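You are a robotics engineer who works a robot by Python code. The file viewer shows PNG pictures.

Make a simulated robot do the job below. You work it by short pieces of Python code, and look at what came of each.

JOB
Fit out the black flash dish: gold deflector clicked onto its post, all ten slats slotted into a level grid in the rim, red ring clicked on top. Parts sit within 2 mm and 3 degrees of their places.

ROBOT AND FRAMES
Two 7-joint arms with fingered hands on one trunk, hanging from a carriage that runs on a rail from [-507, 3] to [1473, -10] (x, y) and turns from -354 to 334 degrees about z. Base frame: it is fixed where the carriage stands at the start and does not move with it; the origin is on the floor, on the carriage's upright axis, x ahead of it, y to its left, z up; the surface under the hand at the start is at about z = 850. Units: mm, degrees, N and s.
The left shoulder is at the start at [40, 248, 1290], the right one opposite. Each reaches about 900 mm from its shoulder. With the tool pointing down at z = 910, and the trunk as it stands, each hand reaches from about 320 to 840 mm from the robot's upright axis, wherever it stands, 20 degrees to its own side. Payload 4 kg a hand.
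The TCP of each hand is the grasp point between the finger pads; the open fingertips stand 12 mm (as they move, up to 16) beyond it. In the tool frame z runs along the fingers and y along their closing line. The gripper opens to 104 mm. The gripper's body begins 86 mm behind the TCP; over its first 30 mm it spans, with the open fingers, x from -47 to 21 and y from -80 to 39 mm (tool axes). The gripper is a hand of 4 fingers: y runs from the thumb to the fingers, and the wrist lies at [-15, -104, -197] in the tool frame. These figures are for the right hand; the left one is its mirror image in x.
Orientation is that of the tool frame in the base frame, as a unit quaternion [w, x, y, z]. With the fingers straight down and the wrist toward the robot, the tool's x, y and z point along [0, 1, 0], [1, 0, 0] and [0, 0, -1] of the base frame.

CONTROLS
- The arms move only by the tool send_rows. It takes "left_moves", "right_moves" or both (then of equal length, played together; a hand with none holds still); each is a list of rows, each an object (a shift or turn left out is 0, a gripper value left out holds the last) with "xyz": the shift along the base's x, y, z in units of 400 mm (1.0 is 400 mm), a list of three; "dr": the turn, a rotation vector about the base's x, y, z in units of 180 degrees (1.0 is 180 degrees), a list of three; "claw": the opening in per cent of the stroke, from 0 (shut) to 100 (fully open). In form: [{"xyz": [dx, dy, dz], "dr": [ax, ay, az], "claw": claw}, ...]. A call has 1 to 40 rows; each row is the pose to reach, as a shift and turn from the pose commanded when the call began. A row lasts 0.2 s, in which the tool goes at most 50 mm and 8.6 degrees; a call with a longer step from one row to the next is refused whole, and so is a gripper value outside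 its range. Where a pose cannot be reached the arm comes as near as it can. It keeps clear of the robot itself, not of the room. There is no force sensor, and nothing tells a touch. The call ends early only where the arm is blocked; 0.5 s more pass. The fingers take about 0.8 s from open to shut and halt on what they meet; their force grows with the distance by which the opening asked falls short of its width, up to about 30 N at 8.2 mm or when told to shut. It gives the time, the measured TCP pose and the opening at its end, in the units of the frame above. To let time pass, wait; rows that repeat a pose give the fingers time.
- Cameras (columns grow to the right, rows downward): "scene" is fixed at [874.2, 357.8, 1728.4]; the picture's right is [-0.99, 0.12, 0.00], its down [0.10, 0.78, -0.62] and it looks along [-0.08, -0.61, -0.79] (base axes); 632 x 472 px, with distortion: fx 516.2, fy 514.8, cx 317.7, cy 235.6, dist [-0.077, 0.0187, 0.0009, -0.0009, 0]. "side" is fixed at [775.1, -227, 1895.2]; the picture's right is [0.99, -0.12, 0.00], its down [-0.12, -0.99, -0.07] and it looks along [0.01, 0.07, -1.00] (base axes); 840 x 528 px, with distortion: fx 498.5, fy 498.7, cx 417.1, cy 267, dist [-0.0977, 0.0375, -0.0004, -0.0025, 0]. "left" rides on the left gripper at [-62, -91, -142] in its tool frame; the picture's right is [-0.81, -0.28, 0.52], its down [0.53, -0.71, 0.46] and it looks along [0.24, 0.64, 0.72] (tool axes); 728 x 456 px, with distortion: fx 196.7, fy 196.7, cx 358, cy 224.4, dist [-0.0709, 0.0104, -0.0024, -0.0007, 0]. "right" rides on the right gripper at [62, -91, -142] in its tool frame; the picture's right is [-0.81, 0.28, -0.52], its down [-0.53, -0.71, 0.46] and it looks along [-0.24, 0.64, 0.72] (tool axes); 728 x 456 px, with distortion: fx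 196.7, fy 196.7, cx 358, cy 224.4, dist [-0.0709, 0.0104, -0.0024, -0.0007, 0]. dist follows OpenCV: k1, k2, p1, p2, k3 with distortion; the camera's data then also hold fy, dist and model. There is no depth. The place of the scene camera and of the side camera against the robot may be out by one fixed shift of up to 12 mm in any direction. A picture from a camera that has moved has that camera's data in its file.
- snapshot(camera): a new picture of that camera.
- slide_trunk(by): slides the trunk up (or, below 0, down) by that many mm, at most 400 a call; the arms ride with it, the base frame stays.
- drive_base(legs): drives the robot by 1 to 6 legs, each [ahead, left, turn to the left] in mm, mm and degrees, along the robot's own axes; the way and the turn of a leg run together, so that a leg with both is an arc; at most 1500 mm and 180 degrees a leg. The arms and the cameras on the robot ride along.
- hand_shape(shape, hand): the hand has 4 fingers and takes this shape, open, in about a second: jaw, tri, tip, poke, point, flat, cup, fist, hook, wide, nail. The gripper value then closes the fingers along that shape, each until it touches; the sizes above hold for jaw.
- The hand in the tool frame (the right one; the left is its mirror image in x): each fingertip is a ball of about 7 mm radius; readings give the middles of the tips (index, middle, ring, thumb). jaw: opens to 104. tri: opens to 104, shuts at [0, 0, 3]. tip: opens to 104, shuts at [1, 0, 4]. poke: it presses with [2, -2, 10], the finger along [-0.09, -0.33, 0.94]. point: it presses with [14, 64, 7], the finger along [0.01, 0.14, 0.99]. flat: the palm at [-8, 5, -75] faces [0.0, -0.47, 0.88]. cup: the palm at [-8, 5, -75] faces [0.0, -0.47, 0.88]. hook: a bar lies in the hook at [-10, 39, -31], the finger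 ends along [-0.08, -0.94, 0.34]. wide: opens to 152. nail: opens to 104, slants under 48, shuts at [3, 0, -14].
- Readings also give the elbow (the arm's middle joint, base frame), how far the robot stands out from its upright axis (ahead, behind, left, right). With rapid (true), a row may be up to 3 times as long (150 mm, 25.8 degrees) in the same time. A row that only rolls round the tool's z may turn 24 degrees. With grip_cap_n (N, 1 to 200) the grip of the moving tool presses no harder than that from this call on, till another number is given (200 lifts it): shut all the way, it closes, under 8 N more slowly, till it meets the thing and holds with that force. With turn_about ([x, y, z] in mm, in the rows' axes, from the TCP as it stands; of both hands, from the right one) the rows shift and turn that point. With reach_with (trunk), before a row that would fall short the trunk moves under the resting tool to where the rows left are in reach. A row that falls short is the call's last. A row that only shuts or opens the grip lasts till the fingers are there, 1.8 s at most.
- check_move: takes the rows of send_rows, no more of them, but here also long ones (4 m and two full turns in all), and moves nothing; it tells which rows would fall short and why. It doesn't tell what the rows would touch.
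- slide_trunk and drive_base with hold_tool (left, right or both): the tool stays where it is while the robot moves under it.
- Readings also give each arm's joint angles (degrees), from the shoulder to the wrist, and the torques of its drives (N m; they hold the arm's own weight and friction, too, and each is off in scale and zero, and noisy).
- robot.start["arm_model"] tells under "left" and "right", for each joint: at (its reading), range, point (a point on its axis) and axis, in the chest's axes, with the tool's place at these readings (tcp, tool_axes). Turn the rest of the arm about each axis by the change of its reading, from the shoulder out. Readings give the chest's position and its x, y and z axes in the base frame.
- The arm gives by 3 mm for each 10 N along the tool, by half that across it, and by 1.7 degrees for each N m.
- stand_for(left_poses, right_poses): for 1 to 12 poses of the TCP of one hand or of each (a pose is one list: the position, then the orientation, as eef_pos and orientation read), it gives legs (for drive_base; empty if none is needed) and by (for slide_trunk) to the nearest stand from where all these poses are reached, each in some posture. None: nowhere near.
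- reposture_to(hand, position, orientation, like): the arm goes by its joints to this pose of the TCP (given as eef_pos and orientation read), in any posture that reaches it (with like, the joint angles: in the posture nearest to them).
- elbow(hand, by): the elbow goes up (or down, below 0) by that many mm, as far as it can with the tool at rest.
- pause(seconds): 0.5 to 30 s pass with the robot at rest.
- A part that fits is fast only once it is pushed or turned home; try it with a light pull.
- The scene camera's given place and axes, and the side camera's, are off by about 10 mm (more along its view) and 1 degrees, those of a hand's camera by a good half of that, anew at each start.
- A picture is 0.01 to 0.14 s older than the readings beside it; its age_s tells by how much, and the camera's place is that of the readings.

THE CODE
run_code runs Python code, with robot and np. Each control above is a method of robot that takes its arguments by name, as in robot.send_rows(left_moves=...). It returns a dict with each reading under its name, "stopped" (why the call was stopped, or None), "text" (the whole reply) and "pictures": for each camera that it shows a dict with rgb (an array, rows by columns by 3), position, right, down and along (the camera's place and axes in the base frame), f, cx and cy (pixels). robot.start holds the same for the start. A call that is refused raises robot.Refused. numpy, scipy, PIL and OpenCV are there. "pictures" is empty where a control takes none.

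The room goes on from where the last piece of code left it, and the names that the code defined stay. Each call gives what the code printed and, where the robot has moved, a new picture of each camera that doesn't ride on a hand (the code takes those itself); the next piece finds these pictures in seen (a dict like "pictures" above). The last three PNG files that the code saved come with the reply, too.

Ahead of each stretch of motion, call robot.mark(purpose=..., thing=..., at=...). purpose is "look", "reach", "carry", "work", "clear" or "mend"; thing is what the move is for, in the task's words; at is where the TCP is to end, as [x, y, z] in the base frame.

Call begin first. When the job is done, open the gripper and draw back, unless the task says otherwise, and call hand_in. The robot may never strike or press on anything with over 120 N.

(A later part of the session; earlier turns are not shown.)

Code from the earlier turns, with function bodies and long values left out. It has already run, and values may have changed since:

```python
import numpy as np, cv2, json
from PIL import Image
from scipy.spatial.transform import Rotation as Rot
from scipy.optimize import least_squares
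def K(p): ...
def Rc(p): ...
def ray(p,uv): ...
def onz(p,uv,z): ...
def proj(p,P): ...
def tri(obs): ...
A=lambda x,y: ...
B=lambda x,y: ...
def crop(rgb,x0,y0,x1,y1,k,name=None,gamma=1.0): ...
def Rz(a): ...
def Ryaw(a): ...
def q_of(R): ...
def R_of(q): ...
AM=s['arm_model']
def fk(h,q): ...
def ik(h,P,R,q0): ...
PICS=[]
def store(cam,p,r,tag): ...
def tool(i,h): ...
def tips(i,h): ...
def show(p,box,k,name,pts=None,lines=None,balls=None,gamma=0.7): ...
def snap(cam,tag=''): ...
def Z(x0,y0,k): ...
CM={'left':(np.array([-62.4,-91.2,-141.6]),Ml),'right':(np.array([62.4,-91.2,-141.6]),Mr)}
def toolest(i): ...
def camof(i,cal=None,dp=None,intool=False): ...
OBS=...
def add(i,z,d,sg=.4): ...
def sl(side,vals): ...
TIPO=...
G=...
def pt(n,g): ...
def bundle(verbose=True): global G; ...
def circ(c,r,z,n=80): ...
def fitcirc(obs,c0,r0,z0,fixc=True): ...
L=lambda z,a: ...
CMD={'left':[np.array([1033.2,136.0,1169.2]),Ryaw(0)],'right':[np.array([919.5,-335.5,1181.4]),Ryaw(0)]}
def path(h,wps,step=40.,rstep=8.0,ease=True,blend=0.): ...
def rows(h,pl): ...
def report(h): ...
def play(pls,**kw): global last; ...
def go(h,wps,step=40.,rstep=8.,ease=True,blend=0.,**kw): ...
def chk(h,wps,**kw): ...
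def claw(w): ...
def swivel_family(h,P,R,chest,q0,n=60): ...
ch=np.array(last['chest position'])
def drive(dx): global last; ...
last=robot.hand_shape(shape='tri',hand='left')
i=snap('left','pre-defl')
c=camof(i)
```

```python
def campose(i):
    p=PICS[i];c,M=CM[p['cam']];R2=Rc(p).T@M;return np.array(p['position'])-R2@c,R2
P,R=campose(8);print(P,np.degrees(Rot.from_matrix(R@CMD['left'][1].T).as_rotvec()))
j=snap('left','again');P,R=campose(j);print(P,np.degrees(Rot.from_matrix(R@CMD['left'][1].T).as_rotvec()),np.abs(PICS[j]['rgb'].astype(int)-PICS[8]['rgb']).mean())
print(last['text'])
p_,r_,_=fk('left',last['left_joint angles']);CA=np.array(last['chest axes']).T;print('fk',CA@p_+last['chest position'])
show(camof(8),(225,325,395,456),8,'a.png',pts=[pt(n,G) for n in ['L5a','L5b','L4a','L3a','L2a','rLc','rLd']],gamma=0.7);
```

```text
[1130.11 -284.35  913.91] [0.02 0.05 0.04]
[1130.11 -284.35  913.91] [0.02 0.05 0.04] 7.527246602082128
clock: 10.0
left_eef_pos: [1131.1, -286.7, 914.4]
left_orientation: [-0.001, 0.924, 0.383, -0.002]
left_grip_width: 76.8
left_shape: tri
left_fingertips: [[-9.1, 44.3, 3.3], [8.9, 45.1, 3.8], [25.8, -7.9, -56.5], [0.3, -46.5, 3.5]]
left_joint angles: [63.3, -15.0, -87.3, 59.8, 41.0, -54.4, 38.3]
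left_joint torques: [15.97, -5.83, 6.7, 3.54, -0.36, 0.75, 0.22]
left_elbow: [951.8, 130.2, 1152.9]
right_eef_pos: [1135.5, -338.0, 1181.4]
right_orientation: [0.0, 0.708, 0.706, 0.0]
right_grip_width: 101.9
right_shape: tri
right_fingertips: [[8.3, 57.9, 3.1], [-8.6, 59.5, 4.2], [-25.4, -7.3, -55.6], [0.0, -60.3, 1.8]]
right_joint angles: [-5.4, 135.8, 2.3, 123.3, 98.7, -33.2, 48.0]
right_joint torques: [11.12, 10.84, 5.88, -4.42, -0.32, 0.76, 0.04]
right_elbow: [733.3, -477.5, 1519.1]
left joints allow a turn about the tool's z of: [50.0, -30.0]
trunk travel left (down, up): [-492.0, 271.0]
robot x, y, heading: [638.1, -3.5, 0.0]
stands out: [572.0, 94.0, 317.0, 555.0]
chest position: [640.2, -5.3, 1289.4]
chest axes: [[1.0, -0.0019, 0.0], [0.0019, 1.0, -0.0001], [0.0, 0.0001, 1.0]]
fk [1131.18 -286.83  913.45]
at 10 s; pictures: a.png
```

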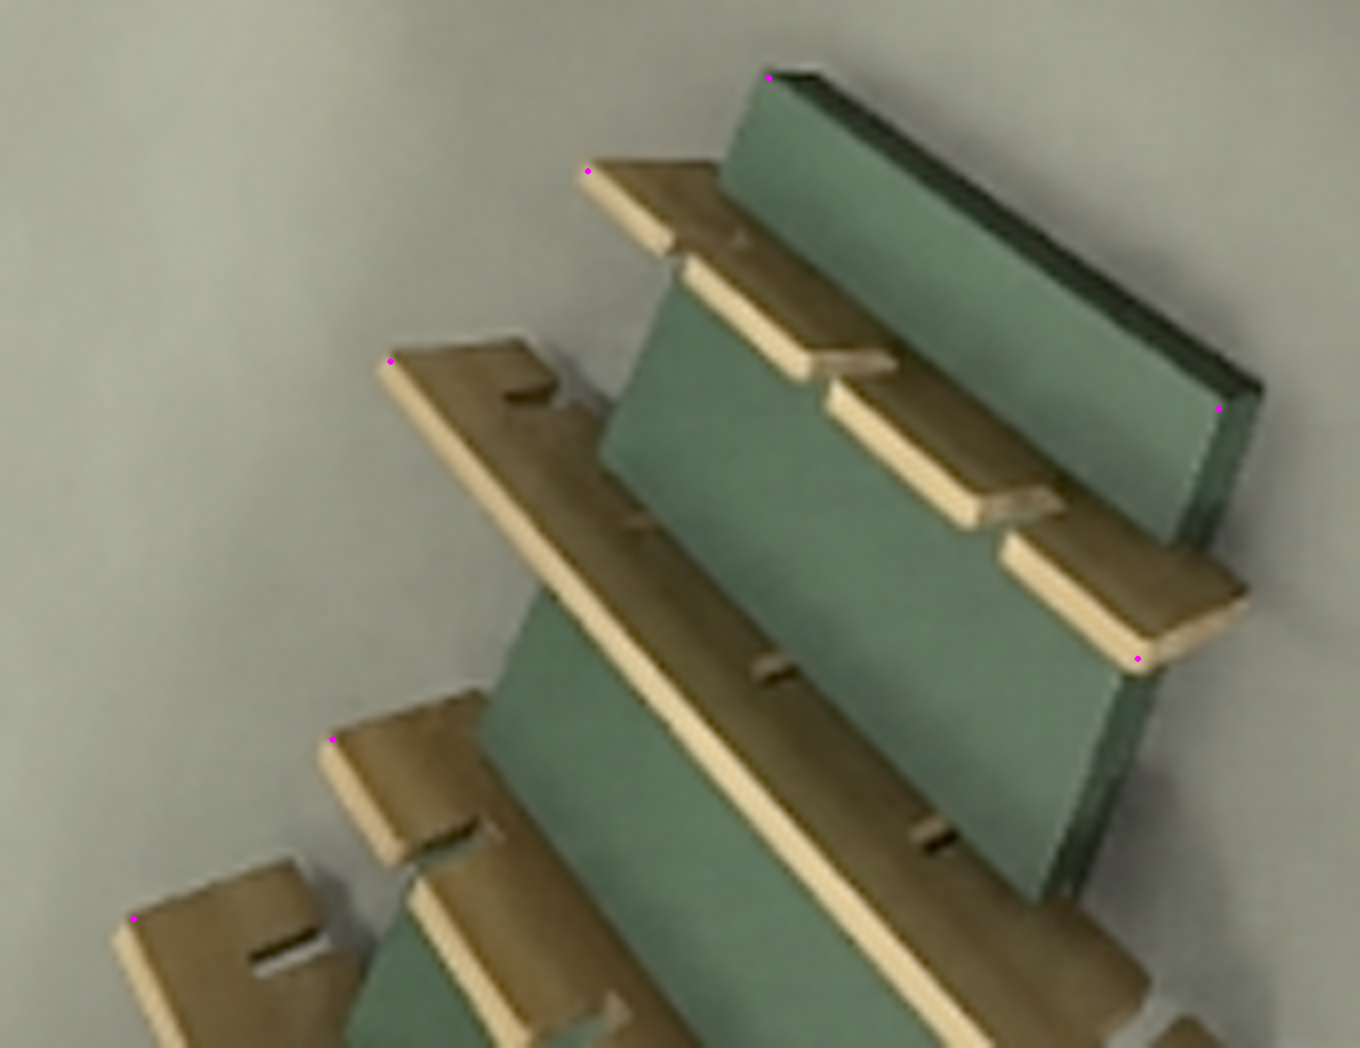

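```python
from scipy.ndimage import map_coordinates, gaussian_filter, gaussian_filter1d
def toolest(i): return campose(i)
for p in PICS: p.pop('TP',None);p.pop('dp',None)
def snap(cam,tag='',n=4):
    rs=[robot.snapshot(camera=cam) for _ in range(n)];p=dict(rs[-1]['pictures'][cam])
    ims=[r['pictures'][cam]['rgb'].astype(np.float32) for r in rs]
    use=[im for im,r in zip(ims,rs) if np.abs(r['pictures'][cam]['position']-p['position']).max()<0.01]
    if len(use)>2: use=use[1:]
    p['f32']=np.mean(use,0);p['rgb']=p['f32'].round().astype(np.uint8);p['nuse']=len(use)
    return store(cam,p,last,tag)
print([PICS[k]['rgb'].mean() for k in (8,9)],PICS[8]['age_s'],PICS[9]['age_s'])
i=snap('left','pre-defl');print(i,PICS[i]['nuse'],PICS[i]['rgb'].mean(),campose(i)[0])
show(camof(i),(225,325,395,456),8,'a.png',pts=[pt(n,G) for n in ['L5a','L5b','L4a','L3a','L2a','rLc','rLd']],gamma=0.7);
def chroma(im):
    im=im.astype(np.float32);return (im[...,0]-im[...,2])/(im.sum(-1)+10)
def defl_sil(c,x,R=np.eye(3),n=48):
    # silhouette of a disc with rounded edge: centre x[:3], radius x[3], half thickness x[4]
    t=np.linspace(0,2*np.pi,120,endpoint=False);P=[]
    for dz,dr in [(1,-1.2),(.6,0),(-.6,0),(-1,-1.2)]:
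        P.append(np.c_[(x[3]+dr)*np.cos(t),(x[3]+dr)*np.sin(t),np.full(120,dz*x[4])]@R.T+x[:3])
    uv=proj(c,np.vstack(P));a=np.linspace(0,2*np.pi,n,endpoint=False);N=np.c_[np.cos(a),np.sin(a)]
    k=(uv@N.T).argmax(0);return uv[k],N
def edges(ch,uv,N,rng=3.,sign=0):
    t=np.arange(-rng,rng+.01,.25);X=uv[:,None,:]+t[None,:,None]*N[:,None,:]
    if ch.ndim==2: ch=ch[...,None]
    pr=np.stack([map_coordinates(ch[...,k],[X[...,1],X[...,0]],order=3,mode='nearest') for k in range(ch.shape[2])],-1)
    g=gaussian_filter1d(pr,1.6,axis=1,order=1,mode='nearest')*4
    g=np.linalg.norm(g,axis=2) if sign==0 else sign*g[...,0]
    k=g[:,1:-1].argmax(1)+1;ii=np.arange(len(k));a,b,c_=g[ii,k-1],g[ii,k],g[ii,k+1]
    ok=(b>=a)&(b>=c_);d=np.where(ok,(a-c_)/(2*(a-2*b+c_)-1e-9),0)
    return t[k]+d*.25,np.where(ok,b,0)
def fit_defl(ids,x,free,intool=False,rng=3.):
    x=np.array(x,float);cs={i:camof(i,intool=intool) for i in ids};chs={i:chroma(PICS[i]['rgb']) for i in ids}
    for it in range(4):
        M={}
        for i in ids:
            uv,N=defl_sil(cs[i],x);o,g=edges(chs[i],uv,N,rng if it<2 else 2.,-1);M[i]=((uv*N).sum(1)+o,g>0.04)
        def f(v):
            y=x.copy();y[free]=v;out=[]
            for i in ids:
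                uv,N=defl_sil(cs[i],y);out.append(((uv*N).sum(1)-M[i][0])[M[i][1]])
            return np.concatenate(out)
        r=least_squares(f,x[free],loss='cauchy',f_scale=.3,diff_step=None);x[free]=r.x
    return x,np.median(np.abs(r.fun)),len(r.fun)
z8=Z(225,325,8)
add(i,z8,{'L5a':(585,170),'L5b':(1140,658),'L4a':(384,362),'L3a':(324,744),'L2a':(121,926),'rLc':(1222,403),'rLd':(767,73)},.3)
TIPO+=[(i,'left',0,Z(310,180,8)(352,322)),(i,'left',1,Z(310,180,8)(240,392))]
bundle()
print(fit_defl([i,0,1,2,3,6,7],[1131,-283,863,25,3.],[0,1,2,3,4]))
```

```text
[np.float64(77.8611131193368), np.float64(85.38801631482552)] 0.046 0.046
10 3 81.2569173333976 [1130.11 -284.35  913.91]
0 scene rms 0.25 []
1 side rms 0.32 [('L2b', [2.0, -0.2]), ('L5b', [1.1, -0.2])]
6 left rms 0.47 [('s+y-1', [1.7, 1.4]), ('s+y2', [-1.5, -0.2])]
7 right rms 0.41 []
2 left rms 0.57 [('L1b', [-1.2, -1.5]), ('L2b', [-0.9, -1.7]), ('L3b', [-0.6, -1.2]), ('L5b', [-0.6, -1.2]), ('post', [0.3, 1.0])]
3 right rms 0.27 []
10 left rms 0.11 []
tip 6 0 [0.49 0.9 ]; tip 6 1 [0.91 0.28]; tip 6 3 [-0.95 -1.22]; tip 7 0 [-0.25  0.96]; tip 7 1 [0.22 0.42]; tip 7 2 [0.74 0.39]; tip 7 3 [-0.47 -1.87]; tip 4 0 [ 0.53 -0.92]; tip 4 3 [-0.03 -0.94]; tip 0 0 [0.8  0.03]; tip 0 3 [ 0.06 -0.48]; tip 1 0 [-1.1  -0.25]; tip 1 3 [-0.39 -0.89]; tip 5 0 [-0.43  0.55]; tip 5 3 [ 0.79 -0.22]; tip 10 0 [-0.21  0.15]; tip 10 1 [0.33 0.06]; 
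{'dx': (922.06, 0.55), 'dy': (-110.92, 0.42), 'dz': (930.61, 0.91), 'dyaw': (-0.44, 0.08), 'p': (26.97, 0.07), 'e0': (73.31, 0.18), 'e1': (67.29, 0.14), 'e2': (47.55, 0.13), 'postz': (879.02, 1.19), 'fx': (1130.57, 0.97), 'fy': (-282.45, 0.83), 'fz': (866.81, 1.4), 'sz': (880.0, 0.89), 'rz': (861.74, 0.95), 'L0': (145.82, 0.44), 'L1': (133.86, 0.35), 'L2': (94.94, 0.28), 'Lx': (1136.29, 0.76), 'Ly': (-102.72, 0.52), 'Rx': (708.05, 0.5), 'Ry': (-100.05, 0.5), 'sp': (37.95, 0.07), 'ryaw': (-0.48, 0.08), 'rw': (78.72, 0.33), 'rl': (188.0, 0.38)}
scene [-2.79 -2.3  -6.42  0.55 -0.63 -0.58] [2.02 2.68 1.86 0.18 0.12 0.06]
side [ -2.05 -10.45   2.64  -0.17  -0.31   0.07] [2.21 3.21 1.08 0.19 0.13 0.07]
left [ 1.45 -1.43 -0.05  0.18 -0.01  0.29] [0.58 0.64 0.71 0.09 0.09 0.08]
right [ 7.15  3.63 -4.96  0.56  0.24  0.06] [0.9  0.68 0.82 0.1  0.12 0.11]
(array([1131.31, -283.04,  862.86,   24.15,    3.55]), np.float64(0.3031272314360649), 336)
at 10 s; pictures: a.png
```

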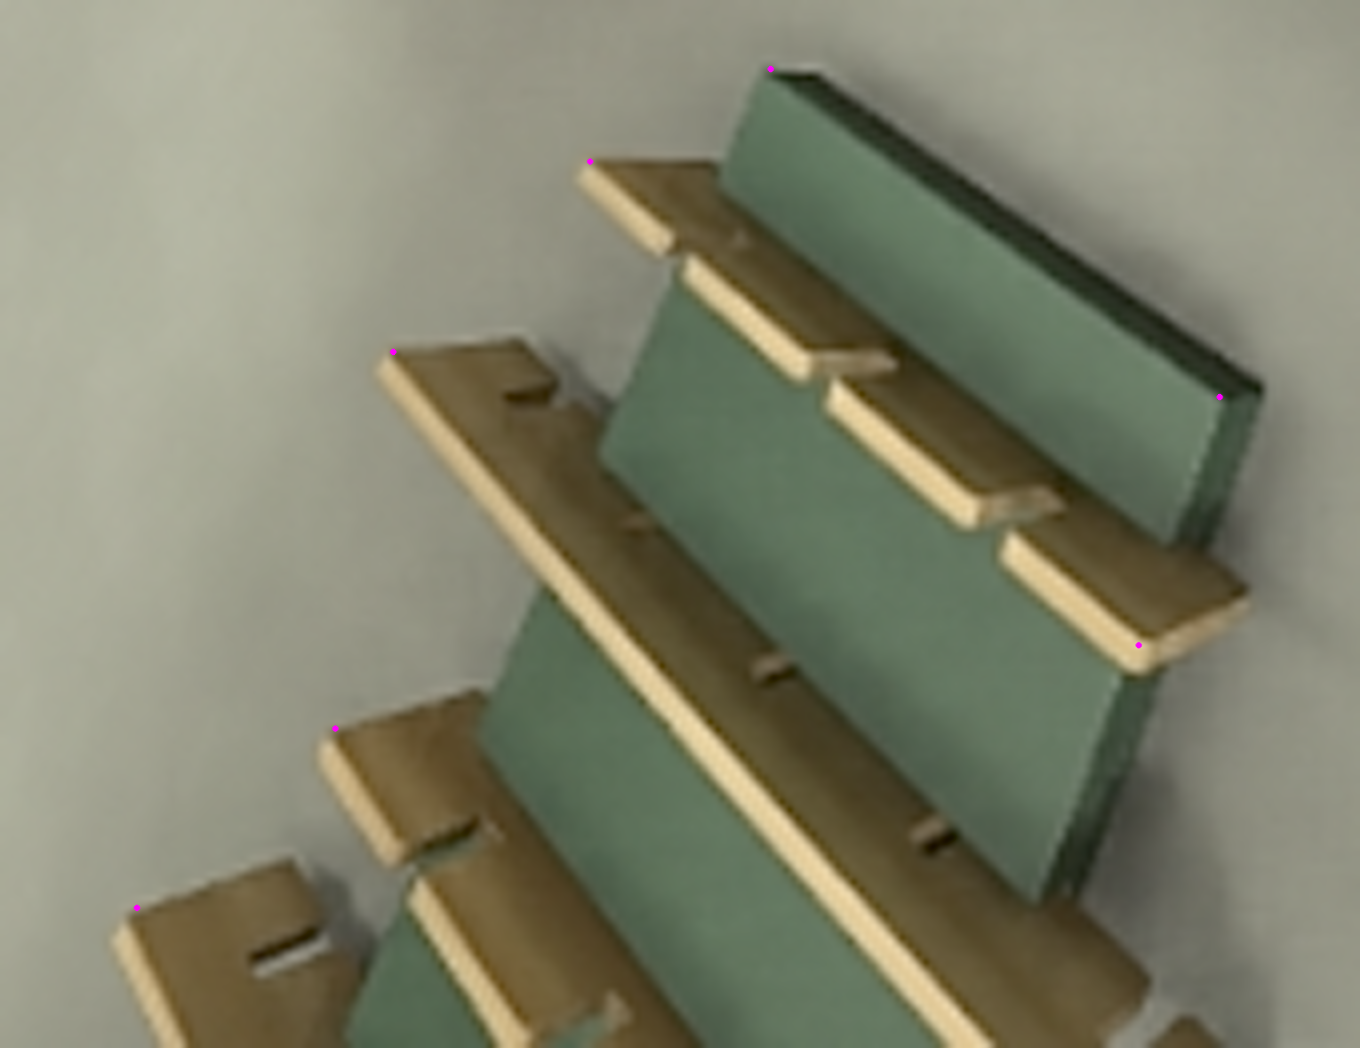

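```python
robot.mark(purpose='reach',thing='gold deflector',at=[1131.3,-283,866.5])
P=np.array([1132.3,-281.9,867.3]);R=Ryaw(-45)
play({'left':path('left',[(P,None,claw(66))],step=22)+[(P,R,claw(36))]})
i=snap('left','defl-grip');print(campose(i)[0]);
x,e,n=fit_defl([i],[0,0,3.5,24.15,3.55],[0,1],intool=True);print(x,e,n)
c=camof(i,intool=True)
show(c,(310,180,450,320),8,'a.png',pts=PICS[i]['read']['left_fingertips'],lines=[circ(x,24.15,x[2]-2.1)],gamma=0.9);
```

```text
left t 12.5 stop None cmd [1132.3 -281.9  867.3] err [ 0.2 -2.2 -0.6] rot [-0.04  0.11  0.03] w 35.5
   tips [[-8.5, 26.2, 3.5], [7.7, 25.8, 4.5], [24.5, -7.1, -61.2], [-0.3, -28.8, 3.0]] q [59.3, -16.5, -88.8, 53.7, 38.8, -49.1, 37.0] tq [16.31, -7.34, 6.3, 4.03, -0.22, 0.59, 0.21] elb [940.1, 122.8, 1132.9]
[1133.19 -283.5   867.45]
[-0.79 -0.66  3.5  24.15  3.55] 0.2844805405158013 29
at 13 s; pictures: scene, side, a.png
```

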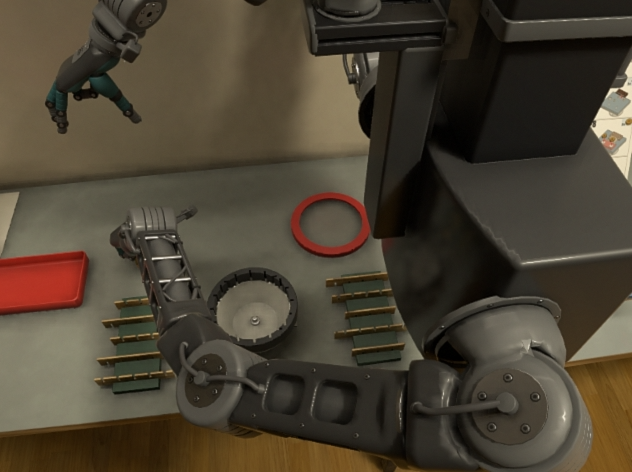

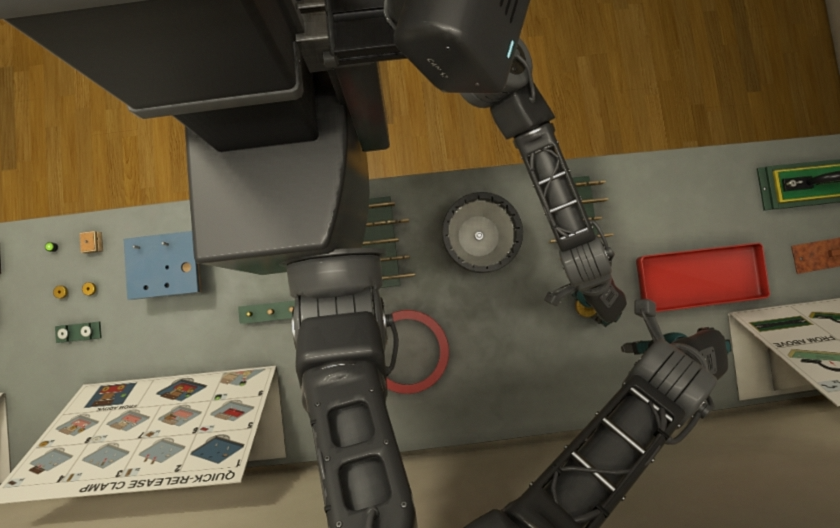

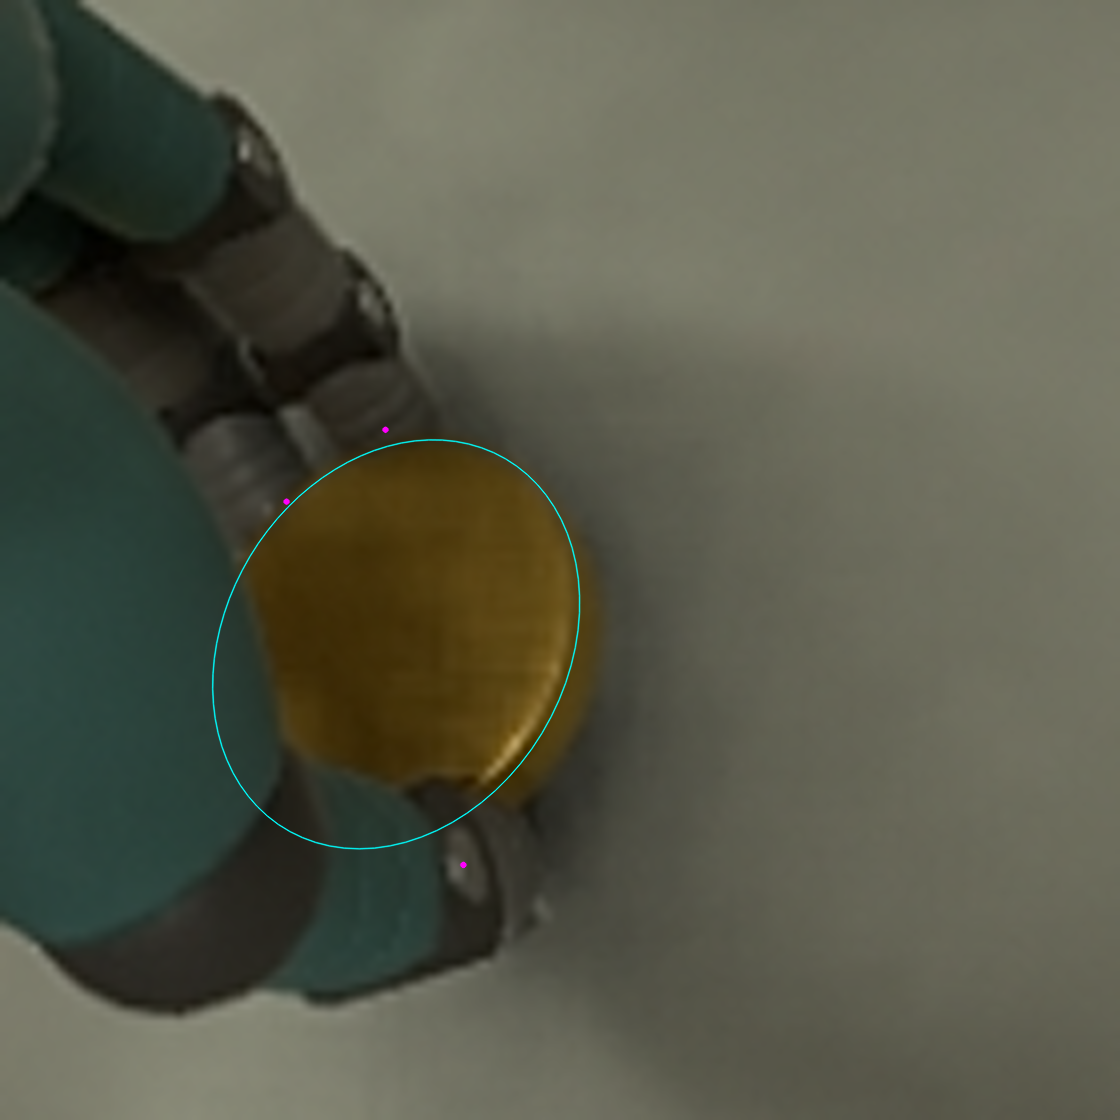

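```python
robot.mark(purpose='carry',thing='gold deflector',at=[922,-111,888])
go('left',[(P+[0,0,20],None,None)],step=12)
i=snap('left','defl-lift');print(i,campose(i)[0]);
x,e,n=fit_defl([i],[0,0,3.5,24.15,3.55],[0,1],intool=True);print(x,e,n)
print(fit_defl([i],[0,0,3.5,24.15,3.55],[0,1,3],intool=True))
c=camof(i,intool=True)
show(c,(310,180,450,320),8,'a.png',pts=PICS[i]['read']['left_fingertips'],lines=[circ(x,24.15,x[2]-2.1)],gamma=0.6);
```

```text
left t 13.7 stop None cmd [1132.3 -281.9  887.3] err [ 1.3 -1.3 -0.9] rot [-0.04  0.11  0.03] w 37.5
   tips [[-8.5, 26.2, 3.5], [7.7, 25.8, 4.5], [25.2, -4.9, -66.0], [0.0, -29.9, 2.5]] q [61.6, -15.4, -89.0, 56.7, 40.4, -50.9, 38.0] tq [16.78, -7.18, 6.84, 3.35, -0.17, 0.77, 0.15] elb [949.7, 128.7, 1145.6]
12 [1133.32 -282.66  887.24]
[-0.37 -1.41  3.5  24.15  3.55] 0.3381396365285525 29
(array([ 0.86, -2.29,  3.5 , 25.63,  3.55]), np.float64(0.35532439842700114), 27)
at 14 s; pictures: scene, side, a.png
```

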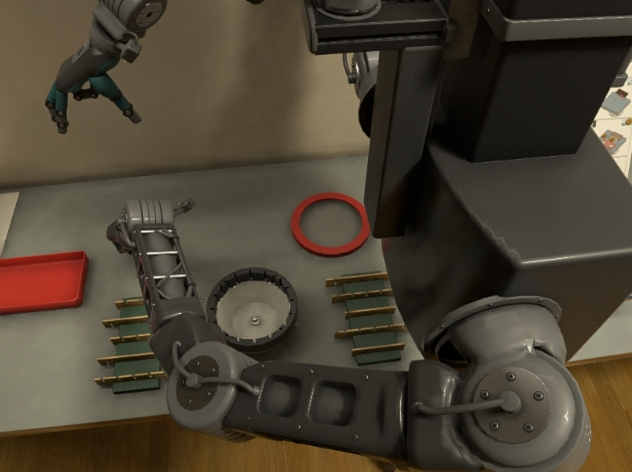

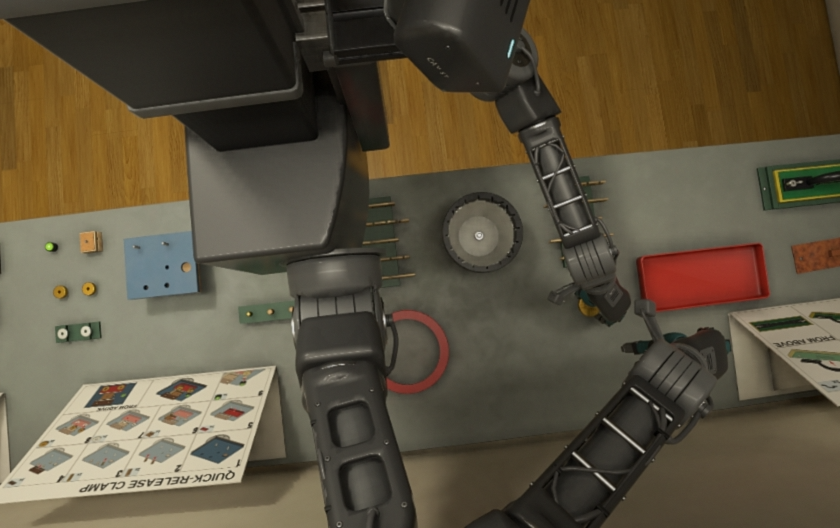

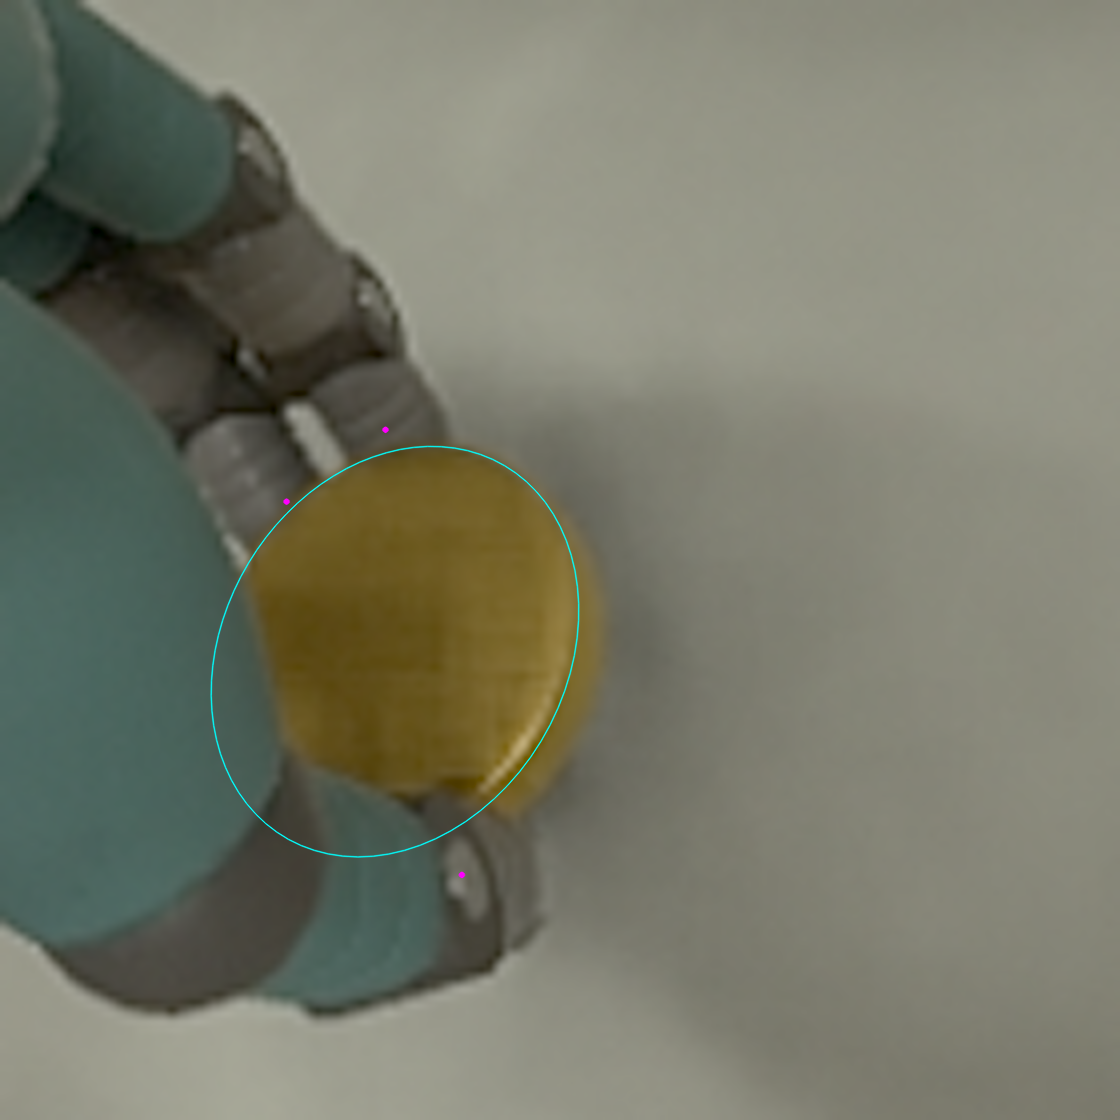

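```python
go('left',[([1110,-265,950],Ryaw(-50),None),([1030,-200,985],Ryaw(-68),None),([922,-111,960],Ryaw(-90),None)],blend=1.0)
i=snap('left','defl-over');print(i,campose(i)[0]);
x,e,n=fit_defl([i],[0,0,3.5,24.15,3.55],[0,1],intool=True);print(x,e,n)
SN=[f's{a}{k}' for a in('+x','-x','+y','-y') for k in range(-2,3)]
show(camof(i),(280,160,480,370),6,'a.png',pts=[pt(n,G) for n in SN+['post']],gamma=0.55);
show(camof(i),(0,0,728,456),2,'b.png',gamma=0.8);
```

```text
left t 16.0 stop None cmd [ 922. -111.  960.] err [ 0.1 -0.8 -1.7] rot [-0.34 -0.11 -0.  ] w 31.3
   tips [[-7.8, 20.0, 3.4], [9.1, 20.2, 2.4], [25.3, -6.4, -64.3], [-0.6, -17.2, 0.9]] q [65.6, 23.8, -92.9, 121.9, 57.9, -54.3, 10.5] tq [13.62, -2.08, 7.99, 3.16, 0.02, 0.73, 0.13] elb [959.4, 347.7, 1163.7]
13 [ 921.5  -111.38  957.35]
[-13.03   8.24   3.5   24.15   3.55] 4.64040113001829e-08 1
at 16 s; pictures: scene, side, a.png, b.png
```

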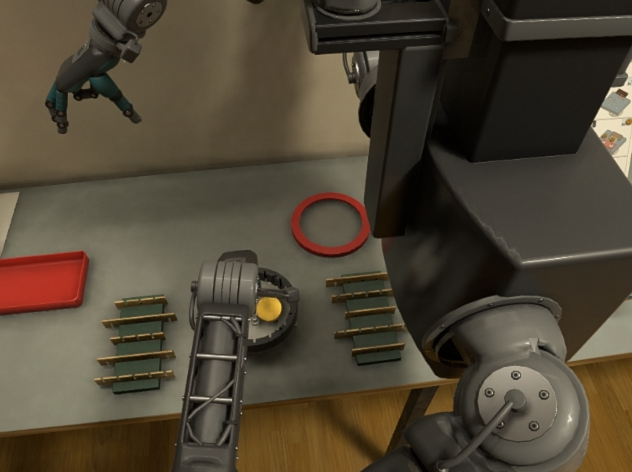

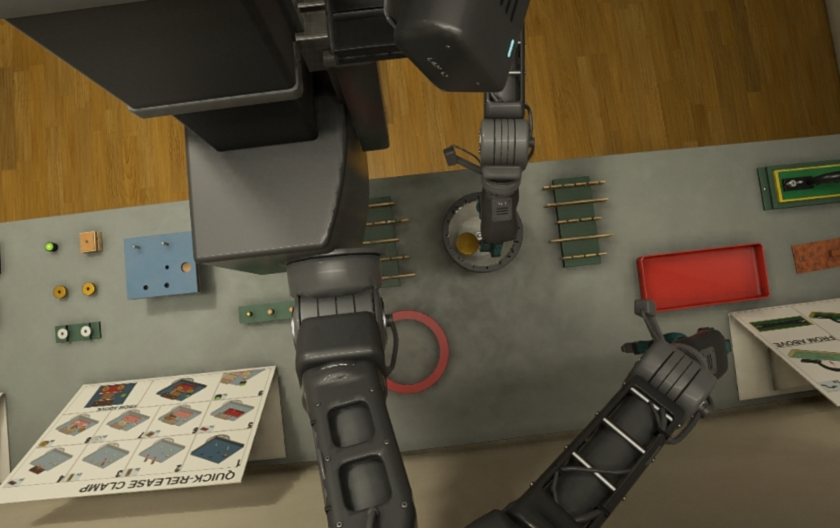

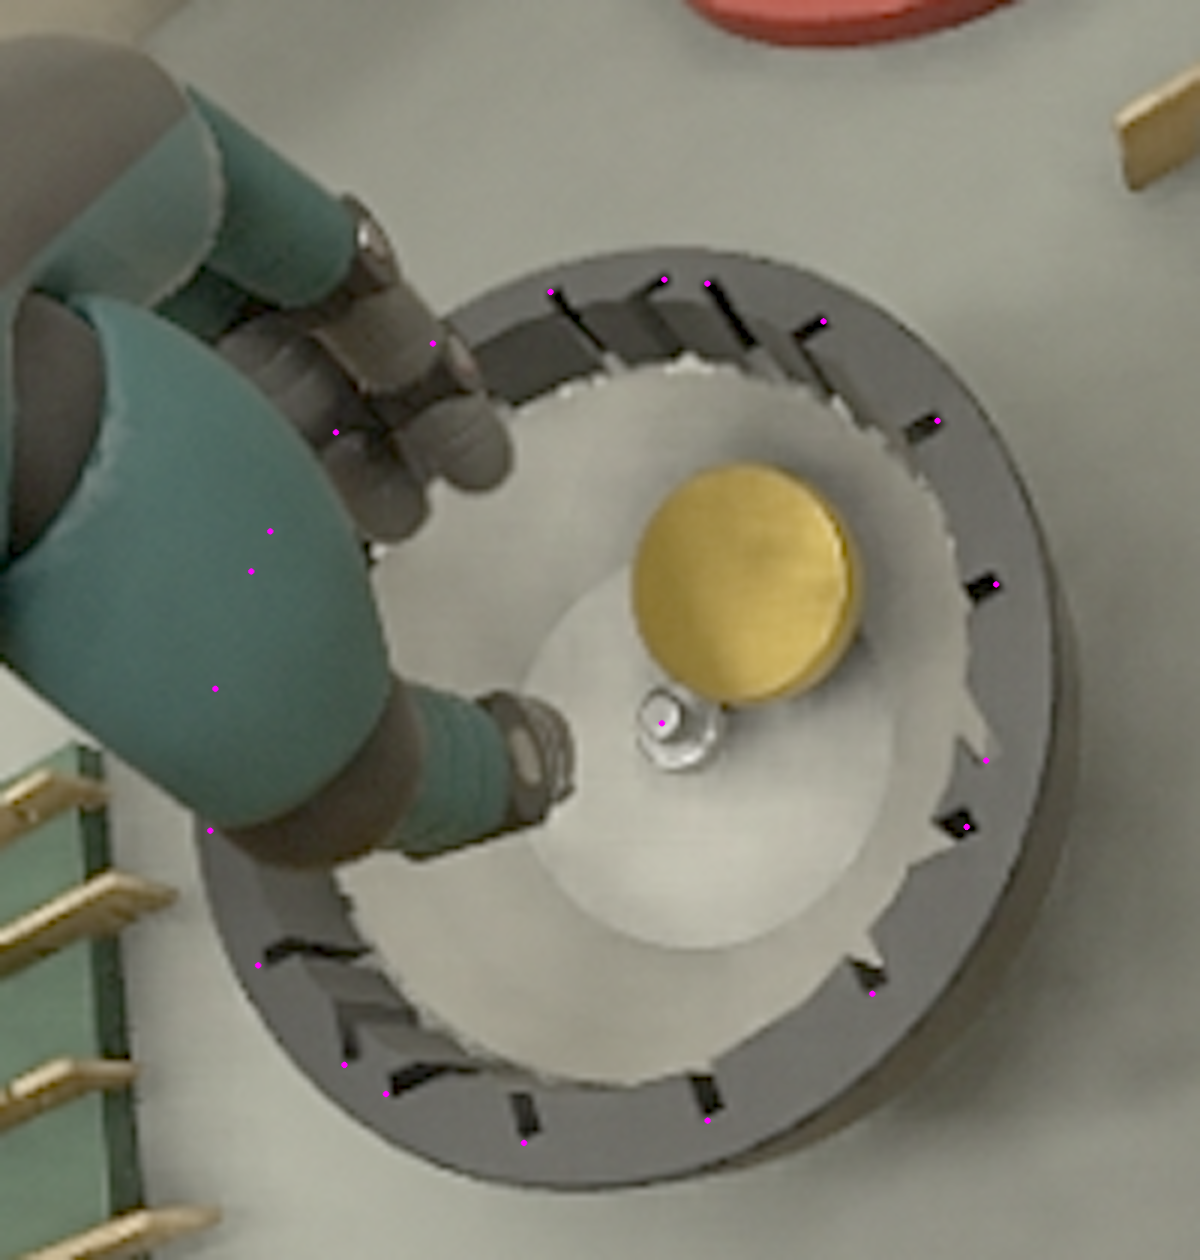

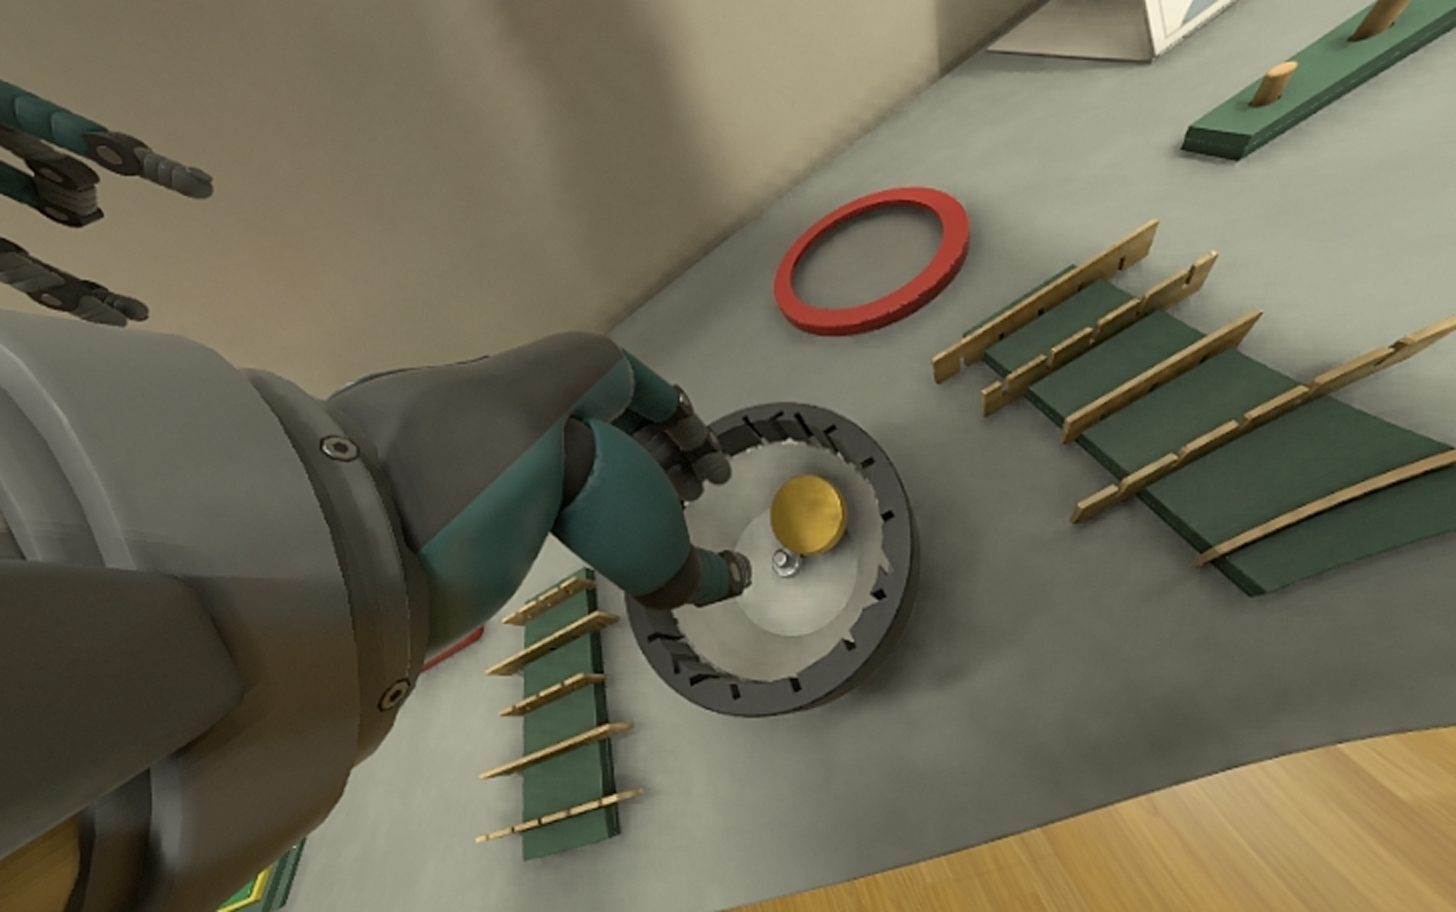

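```python
z13=Z(280,160,6)
add(13,z13,{'s-y-1':(554,292),'s-x-2':(667,277),'s-y-2':(709,284),'s-x-1':(826,321),'s-x0':(940,418),'s-x1':(999,579),'s-x2':(992,752),'s+y-2':(968,827),'s+y-1':(874,988),'s+y0':(713,1114),'s+y1':(530,1136),'s+y2':(350,1059),'s+x2':(392,1087),'s+x1':(264,958),'post':(660,714)},.3)
z2_=Z(0,0,2)
add(13,z2_,{'R5a':(934,360),'R5b':(1157,222),'R4a':(983,391),'R4b':(1216,253),'R3a':(1065,419),'R3b':(1261,312),'R2a':(1077,506),'L1b':(628,795),'L1a':(476,839),'L2a':(481,776),'L2b':(618,725),'L3a':(500,714),'L4a':(487,671)},.8)
bundle()
a=snap('scene','fallen');b=snap('side','fallen');print(a,b)
def tiltR(a,b): return Rot.from_rotvec(np.radians([a,b,0])).as_matrix()
def fit_defl2(ids,x,free,intool=False,rng=3.,thr=.04):
    x=np.array(x,float);cs={i:camof(i,intool=intool) for i in ids};chs={i:chroma(PICS[i]['rgb']) for i in ids}
    S=lambda c,y:defl_sil(c,y,tiltR(y[5],y[6]))
    for it in range(5):
        M={}
        for i in ids:
            uv,N=S(cs[i],x);o,g=edges(chs[i],uv,N,rng if it<3 else 2.,-1);M[i]=((uv*N).sum(1)+o,g>thr)
        def f(v):
            y=x.copy();y[free]=v;out=[]
            for i in ids:
                uv,N=S(cs[i],y);out.append(((uv*N).sum(1)-M[i][0])[M[i][1]])
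            return np.concatenate(out)
        r=least_squares(f,x[free],loss='cauchy',f_scale=.3);x[free]=r.x
    return x,np.median(np.abs(r.fun)),len(r.fun)
X,e=tri([(camof(13),z13(745,583)),(camof(a),(269,309)),(camof(b),(466,244))]);print(X,e)
for t0 in ([0,0],[-10,15],[10,-15]):
    x,e,n=fit_defl2([13,a,b],list(X)+[24.15,3.55]+t0,[0,1,2,5,6],rng=4);print(x,e,n)
dl=lambda x:[circ([0,0],x[3],dz*x[4])@tiltR(x[5],x[6]).T+x[:3] for dz in(.6,)]
x,e,n=fit_defl2([13,a,b],list(X)+[24.15,3.55,-10,15],[0,1,2,5,6],rng=4)
A1=show(camof(13),(370,225,440,295),10,None,lines=dl(x));A2=show(camof(a),(250,290,285,325),20,None,lines=dl(x));A3=show(camof(b),(448,226,483,261),20,None,lines=dl(x))
Image.fromarray(np.hstack([A1,A2,A3])).save('a.png')
```

```text
0 scene rms 0.25 []
1 side rms 0.32 [('L2b', [1.9, -0.2]), ('L5b', [1.1, -0.2])]
6 left rms 0.47 [('s+y-1', [1.5, 1.4]), ('s+y2', [-1.5, -0.0])]
7 right rms 0.43 []
2 left rms 0.55 [('L1b', [-1.1, -1.5]), ('L2b', [-0.8, -1.7]), ('L3b', [-0.6, -1.2]), ('L5b', [-0.5, -1.2])]
3 right rms 0.28 []
10 left rms 0.13 []
13 left rms 2.5 [('s-x2', [-3.8, 11.3]), ('s+y-2', [3.2, -11.6]), ('R5b', [-0.1, -1.4]), ('R4a', [-0.6, 1.2]), ('R3a', [1.2, 0.5]), ('L1b', [-5.6, 1.0]), ('L2b', [-4.4, 0.5])]
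tip 6 0 [0.56 0.89]; tip 6 1 [1.02 0.23]; tip 6 3 [-1.05 -1.67]; tip 7 0 [-0.19  0.92]; tip 7 1 [0.27 0.39]; tip 7 2 [0.78 0.36]; tip 7 3 [-0.48 -2.04]; tip 4 0 [ 0.34 -0.95]; tip 4 3 [-0.17 -0.92]; tip 0 0 [0.77 0.17]; tip 0 3 [ 0.07 -0.3 ]; tip 1 0 [-0.89 -0.34]; tip 1 3 [-0.14 -1.01]; tip 5 0 [-0.13  0.51]; tip 5 3 [ 1.03 -0.27]; tip 10 0 [-0.15  0.14]; tip 10 1 [ 0.43 -0.  ]; 
{'dx': (921.56, 0.37), 'dy': (-110.94, 0.36), 'dz': (930.79, 0.77), 'dyaw': (-0.38, 0.07), 'p': (26.88, 0.05), 'e0': (73.36, 0.14), 'e1': (67.31, 0.11), 'e2': (47.67, 0.11), 'postz': (880.55, 1.04), 'fx': (1130.11, 0.83), 'fy': (-282.24, 0.8), 'fz': (866.73, 1.32), 'sz': (879.97, 0.77), 'rz': (861.74, 0.83), 'L0': (145.79, 0.41), 'L1': (133.88, 0.32), 'L2': (94.97, 0.27), 'Lx': (1135.63, 0.54), 'Ly': (-102.59, 0.46), 'Rx': (707.56, 0.38), 'Ry': (-100.23, 0.41), 'sp': (37.93, 0.07), 'ryaw': (-0.43, 0.07), 'rw': (78.72, 0.33), 'rl': (188.0, 0.36)}
scene [-3.18 -2.93 -6.4   0.58 -0.64 -0.54] [1.94 2.49 1.8  0.18 0.12 0.06]
side [ -1.12 -10.44   2.66  -0.15  -0.23   0.12] [2.17 3.13 1.08 0.18 0.13 0.07]
left [ 1.12 -1.61 -0.76  0.29 -0.01  0.31] [0.43 0.5  0.64 0.09 0.08 0.07]
right [ 7.16  3.53 -5.    0.56  0.26  0.11] [0.9  0.67 0.79 0.1  0.12 0.11]
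14 15
[ 893.42 -126.9   880.2 ] [1.4, 0.8, 1.1]
[ 893.6  -126.66  882.36   24.15    3.55  -14.94    5.63] 0.43974199111251266 144
[ 893.6  -126.66  882.36   24.15    3.55  -14.94    5.63] 0.43972005646595846 144
[ 893.6  -126.66  882.36   24.15    3.55  -14.94    5.63] 0.43971604497244243 144
at 16 s; pictures: none, as the robot has not moved
```

```python
sw={'s-x2':'s+y-2','s+y-2':'s-x2'}
OBS[:]=[(o[0],sw.get(o[1],o[1]) if o[0]==13 else o[1],o[2],o[3]) for o in OBS if not(o[0]==13 and o[1] in('L1b','L2b'))]
bundle()
x,e,n=fit_defl2([13,14,15],list(X)+[24.15,3.55,-10,15],[0,1,2,5,6],rng=4);print(x,e,n)
print(fit_defl2([13,14,15],x,[0,1,2,3,4,5,6],rng=4))
A1=show(camof(13),(370,225,440,295),7,None,lines=dl(x));A2=show(camof(14),(250,290,285,325),14,None,lines=dl(x));A3=show(camof(15),(448,226,483,261),14,None,lines=dl(x))
Image.fromarray(np.hstack([A1,A2,A3])).save('d.png')
```

```text
0 scene rms 0.26 []
1 side rms 0.32 [('L2b', [2.0, -0.2]), ('L5b', [1.1, -0.2])]
6 left rms 0.47 [('s+y-1', [1.7, 1.5]), ('s+y2', [-1.5, -0.2])]
7 right rms 0.41 []
2 left rms 0.55 [('L1b', [-1.1, -1.5]), ('L2b', [-0.9, -1.8]), ('L3b', [-0.6, -1.2]), ('L5b', [-0.6, -1.2])]
3 right rms 0.27 []
10 left rms 0.12 []
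13 left rms 0.49 [('R5b', [-0.1, -1.3]), ('R4a', [-0.5, 1.1]), ('R3a', [1.2, 0.5]), ('R2a', [1.0, -0.1])]
tip 6 0 [0.61 0.86]; tip 6 1 [1.05 0.2 ]; tip 6 3 [-0.97 -1.65]; tip 7 0 [-0.23  0.89]; tip 7 1 [0.23 0.36]; tip 7 2 [0.74 0.33]; tip 7 3 [-0.52 -2.09]; tip 4 0 [ 0.36 -0.95]; tip 4 3 [-0.18 -0.93]; tip 0 0 [0.73 0.12]; tip 0 3 [ 0.03 -0.37]; tip 1 0 [-0.83 -0.42]; tip 1 3 [-0.11 -1.1 ]; tip 5 0 [-0.13  0.5 ]; tip 5 3 [ 1.08 -0.3 ]; tip 10 0 [-0.11  0.1 ]; tip 10 1 [ 0.47 -0.03]; 
{'dx': (921.62, 0.37), 'dy': (-110.97, 0.36), 'dz': (930.61, 0.76), 'dyaw': (-0.37, 0.07), 'p': (26.98, 0.05), 'e0': (73.37, 0.14), 'e1': (67.31, 0.11), 'e2': (47.48, 0.11), 'postz': (880.4, 1.04), 'fx': (1130.22, 0.82), 'fy': (-282.31, 0.8), 'fz': (866.82, 1.31), 'sz': (880.01, 0.77), 'rz': (861.77, 0.83), 'L0': (145.78, 0.41), 'L1': (133.72, 0.32), 'L2': (94.95, 0.27), 'Lx': (1135.8, 0.54), 'Ly': (-102.6, 0.46), 'Rx': (707.66, 0.38), 'Ry': (-100.23, 0.41), 'sp': (37.94, 0.07), 'ryaw': (-0.46, 0.07), 'rw': (78.72, 0.33), 'rl': (188.01, 0.36)}
scene [-3.56 -2.22 -6.79  0.53 -0.61 -0.55] [1.95 2.5  1.81 0.18 0.12 0.06]
side [ -1.88 -10.76   2.54  -0.17  -0.27   0.11] [2.18 3.14 1.09 0.18 0.13 0.07]
left [ 1.29 -1.63 -0.64  0.26 -0.02  0.32] [0.43 0.5  0.64 0.08 0.07 0.07]
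right [ 7.11  3.47 -4.99  0.55  0.25  0.11] [0.9  0.66 0.79 0.1  0.12 0.11]
[ 893.67 -126.68  882.35   24.15    3.55  -14.64    6.02] 0.41978083035610325 144
(array([ 893.97, -126.88,  882.17,   24.63,   -1.38,  -13.67,    6.89]), np.float64(0.41722691599214556), 144)
at 16 s; pictures: d.png
```

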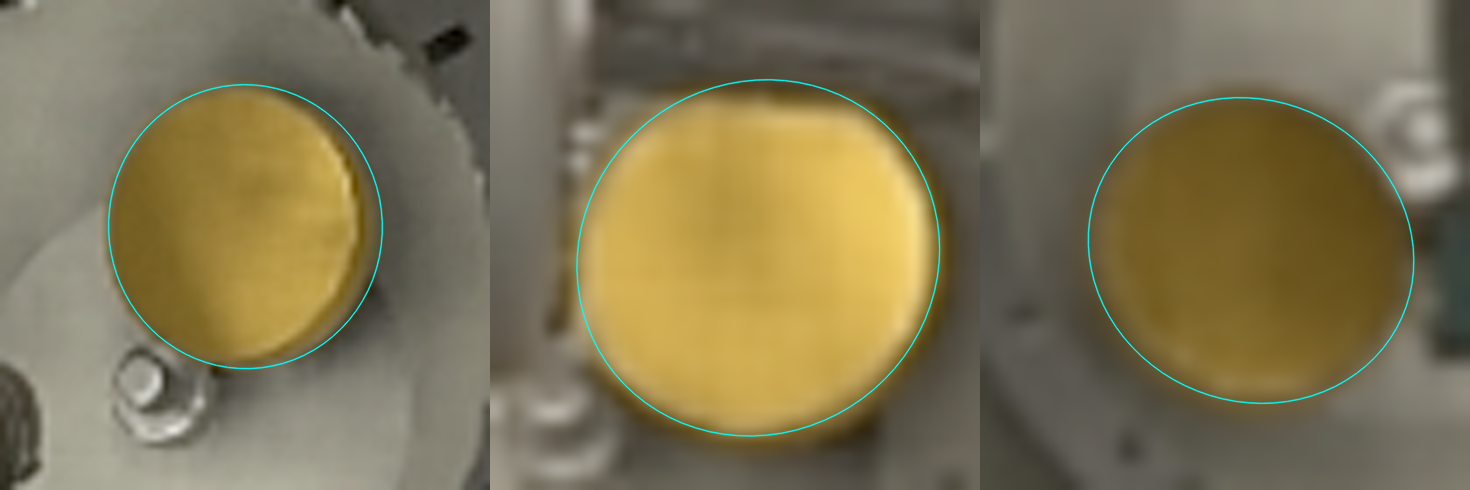

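```python
def lum(i): 
    im=PICS[i].get('f32',PICS[i]['rgb']).astype(np.float32);return im@np.array([.299,.587,.114],np.float32)
def gshow(i,box,k,lines=None,cam=None,pts=None):
    x0,y0,x1,y1=box;Y=lum(i)[y0:y1,x0:x1];lo,hi=np.percentile(Y,[.5,99.5]);Y=((lum(i)-lo)/(hi-lo)*255).clip(0,255).astype(np.uint8)
    c=dict(cam or camof(i));c['rgb']=np.dstack([Y]*3);return show(c,box,k,None,lines=lines,pts=pts,gamma=0.9)
A1=gshow(13,(375,228,435,293),12);A2=gshow(10,(350,242,410,307),12)
Image.fromarray(np.hstack([A1,A2])).save('a.png')
A2=gshow(14,(250,290,285,325),20);A3=gshow(15,(448,226,483,261),20)
Image.fromarray(np.hstack([A2,A3])).save('b.png')
A1=gshow(6,(568,146,613,181),15);A2=gshow(0,(126,243,171,278),15);A3=gshow(2,(449,85,479,108),22);A4=gshow(12,(335,225,395,290),8)
W=np.zeros((1050,1350,3),np.uint8);W[:525,:675]=A1;W[:525,675:]=A2;W[525:525+506,:660]=A3;W[525:525+520,675:675+480]=A4
Image.fromarray(W).save('c.png')
```

```text
at 16 s; pictures: a.png, b.png, c.png
```

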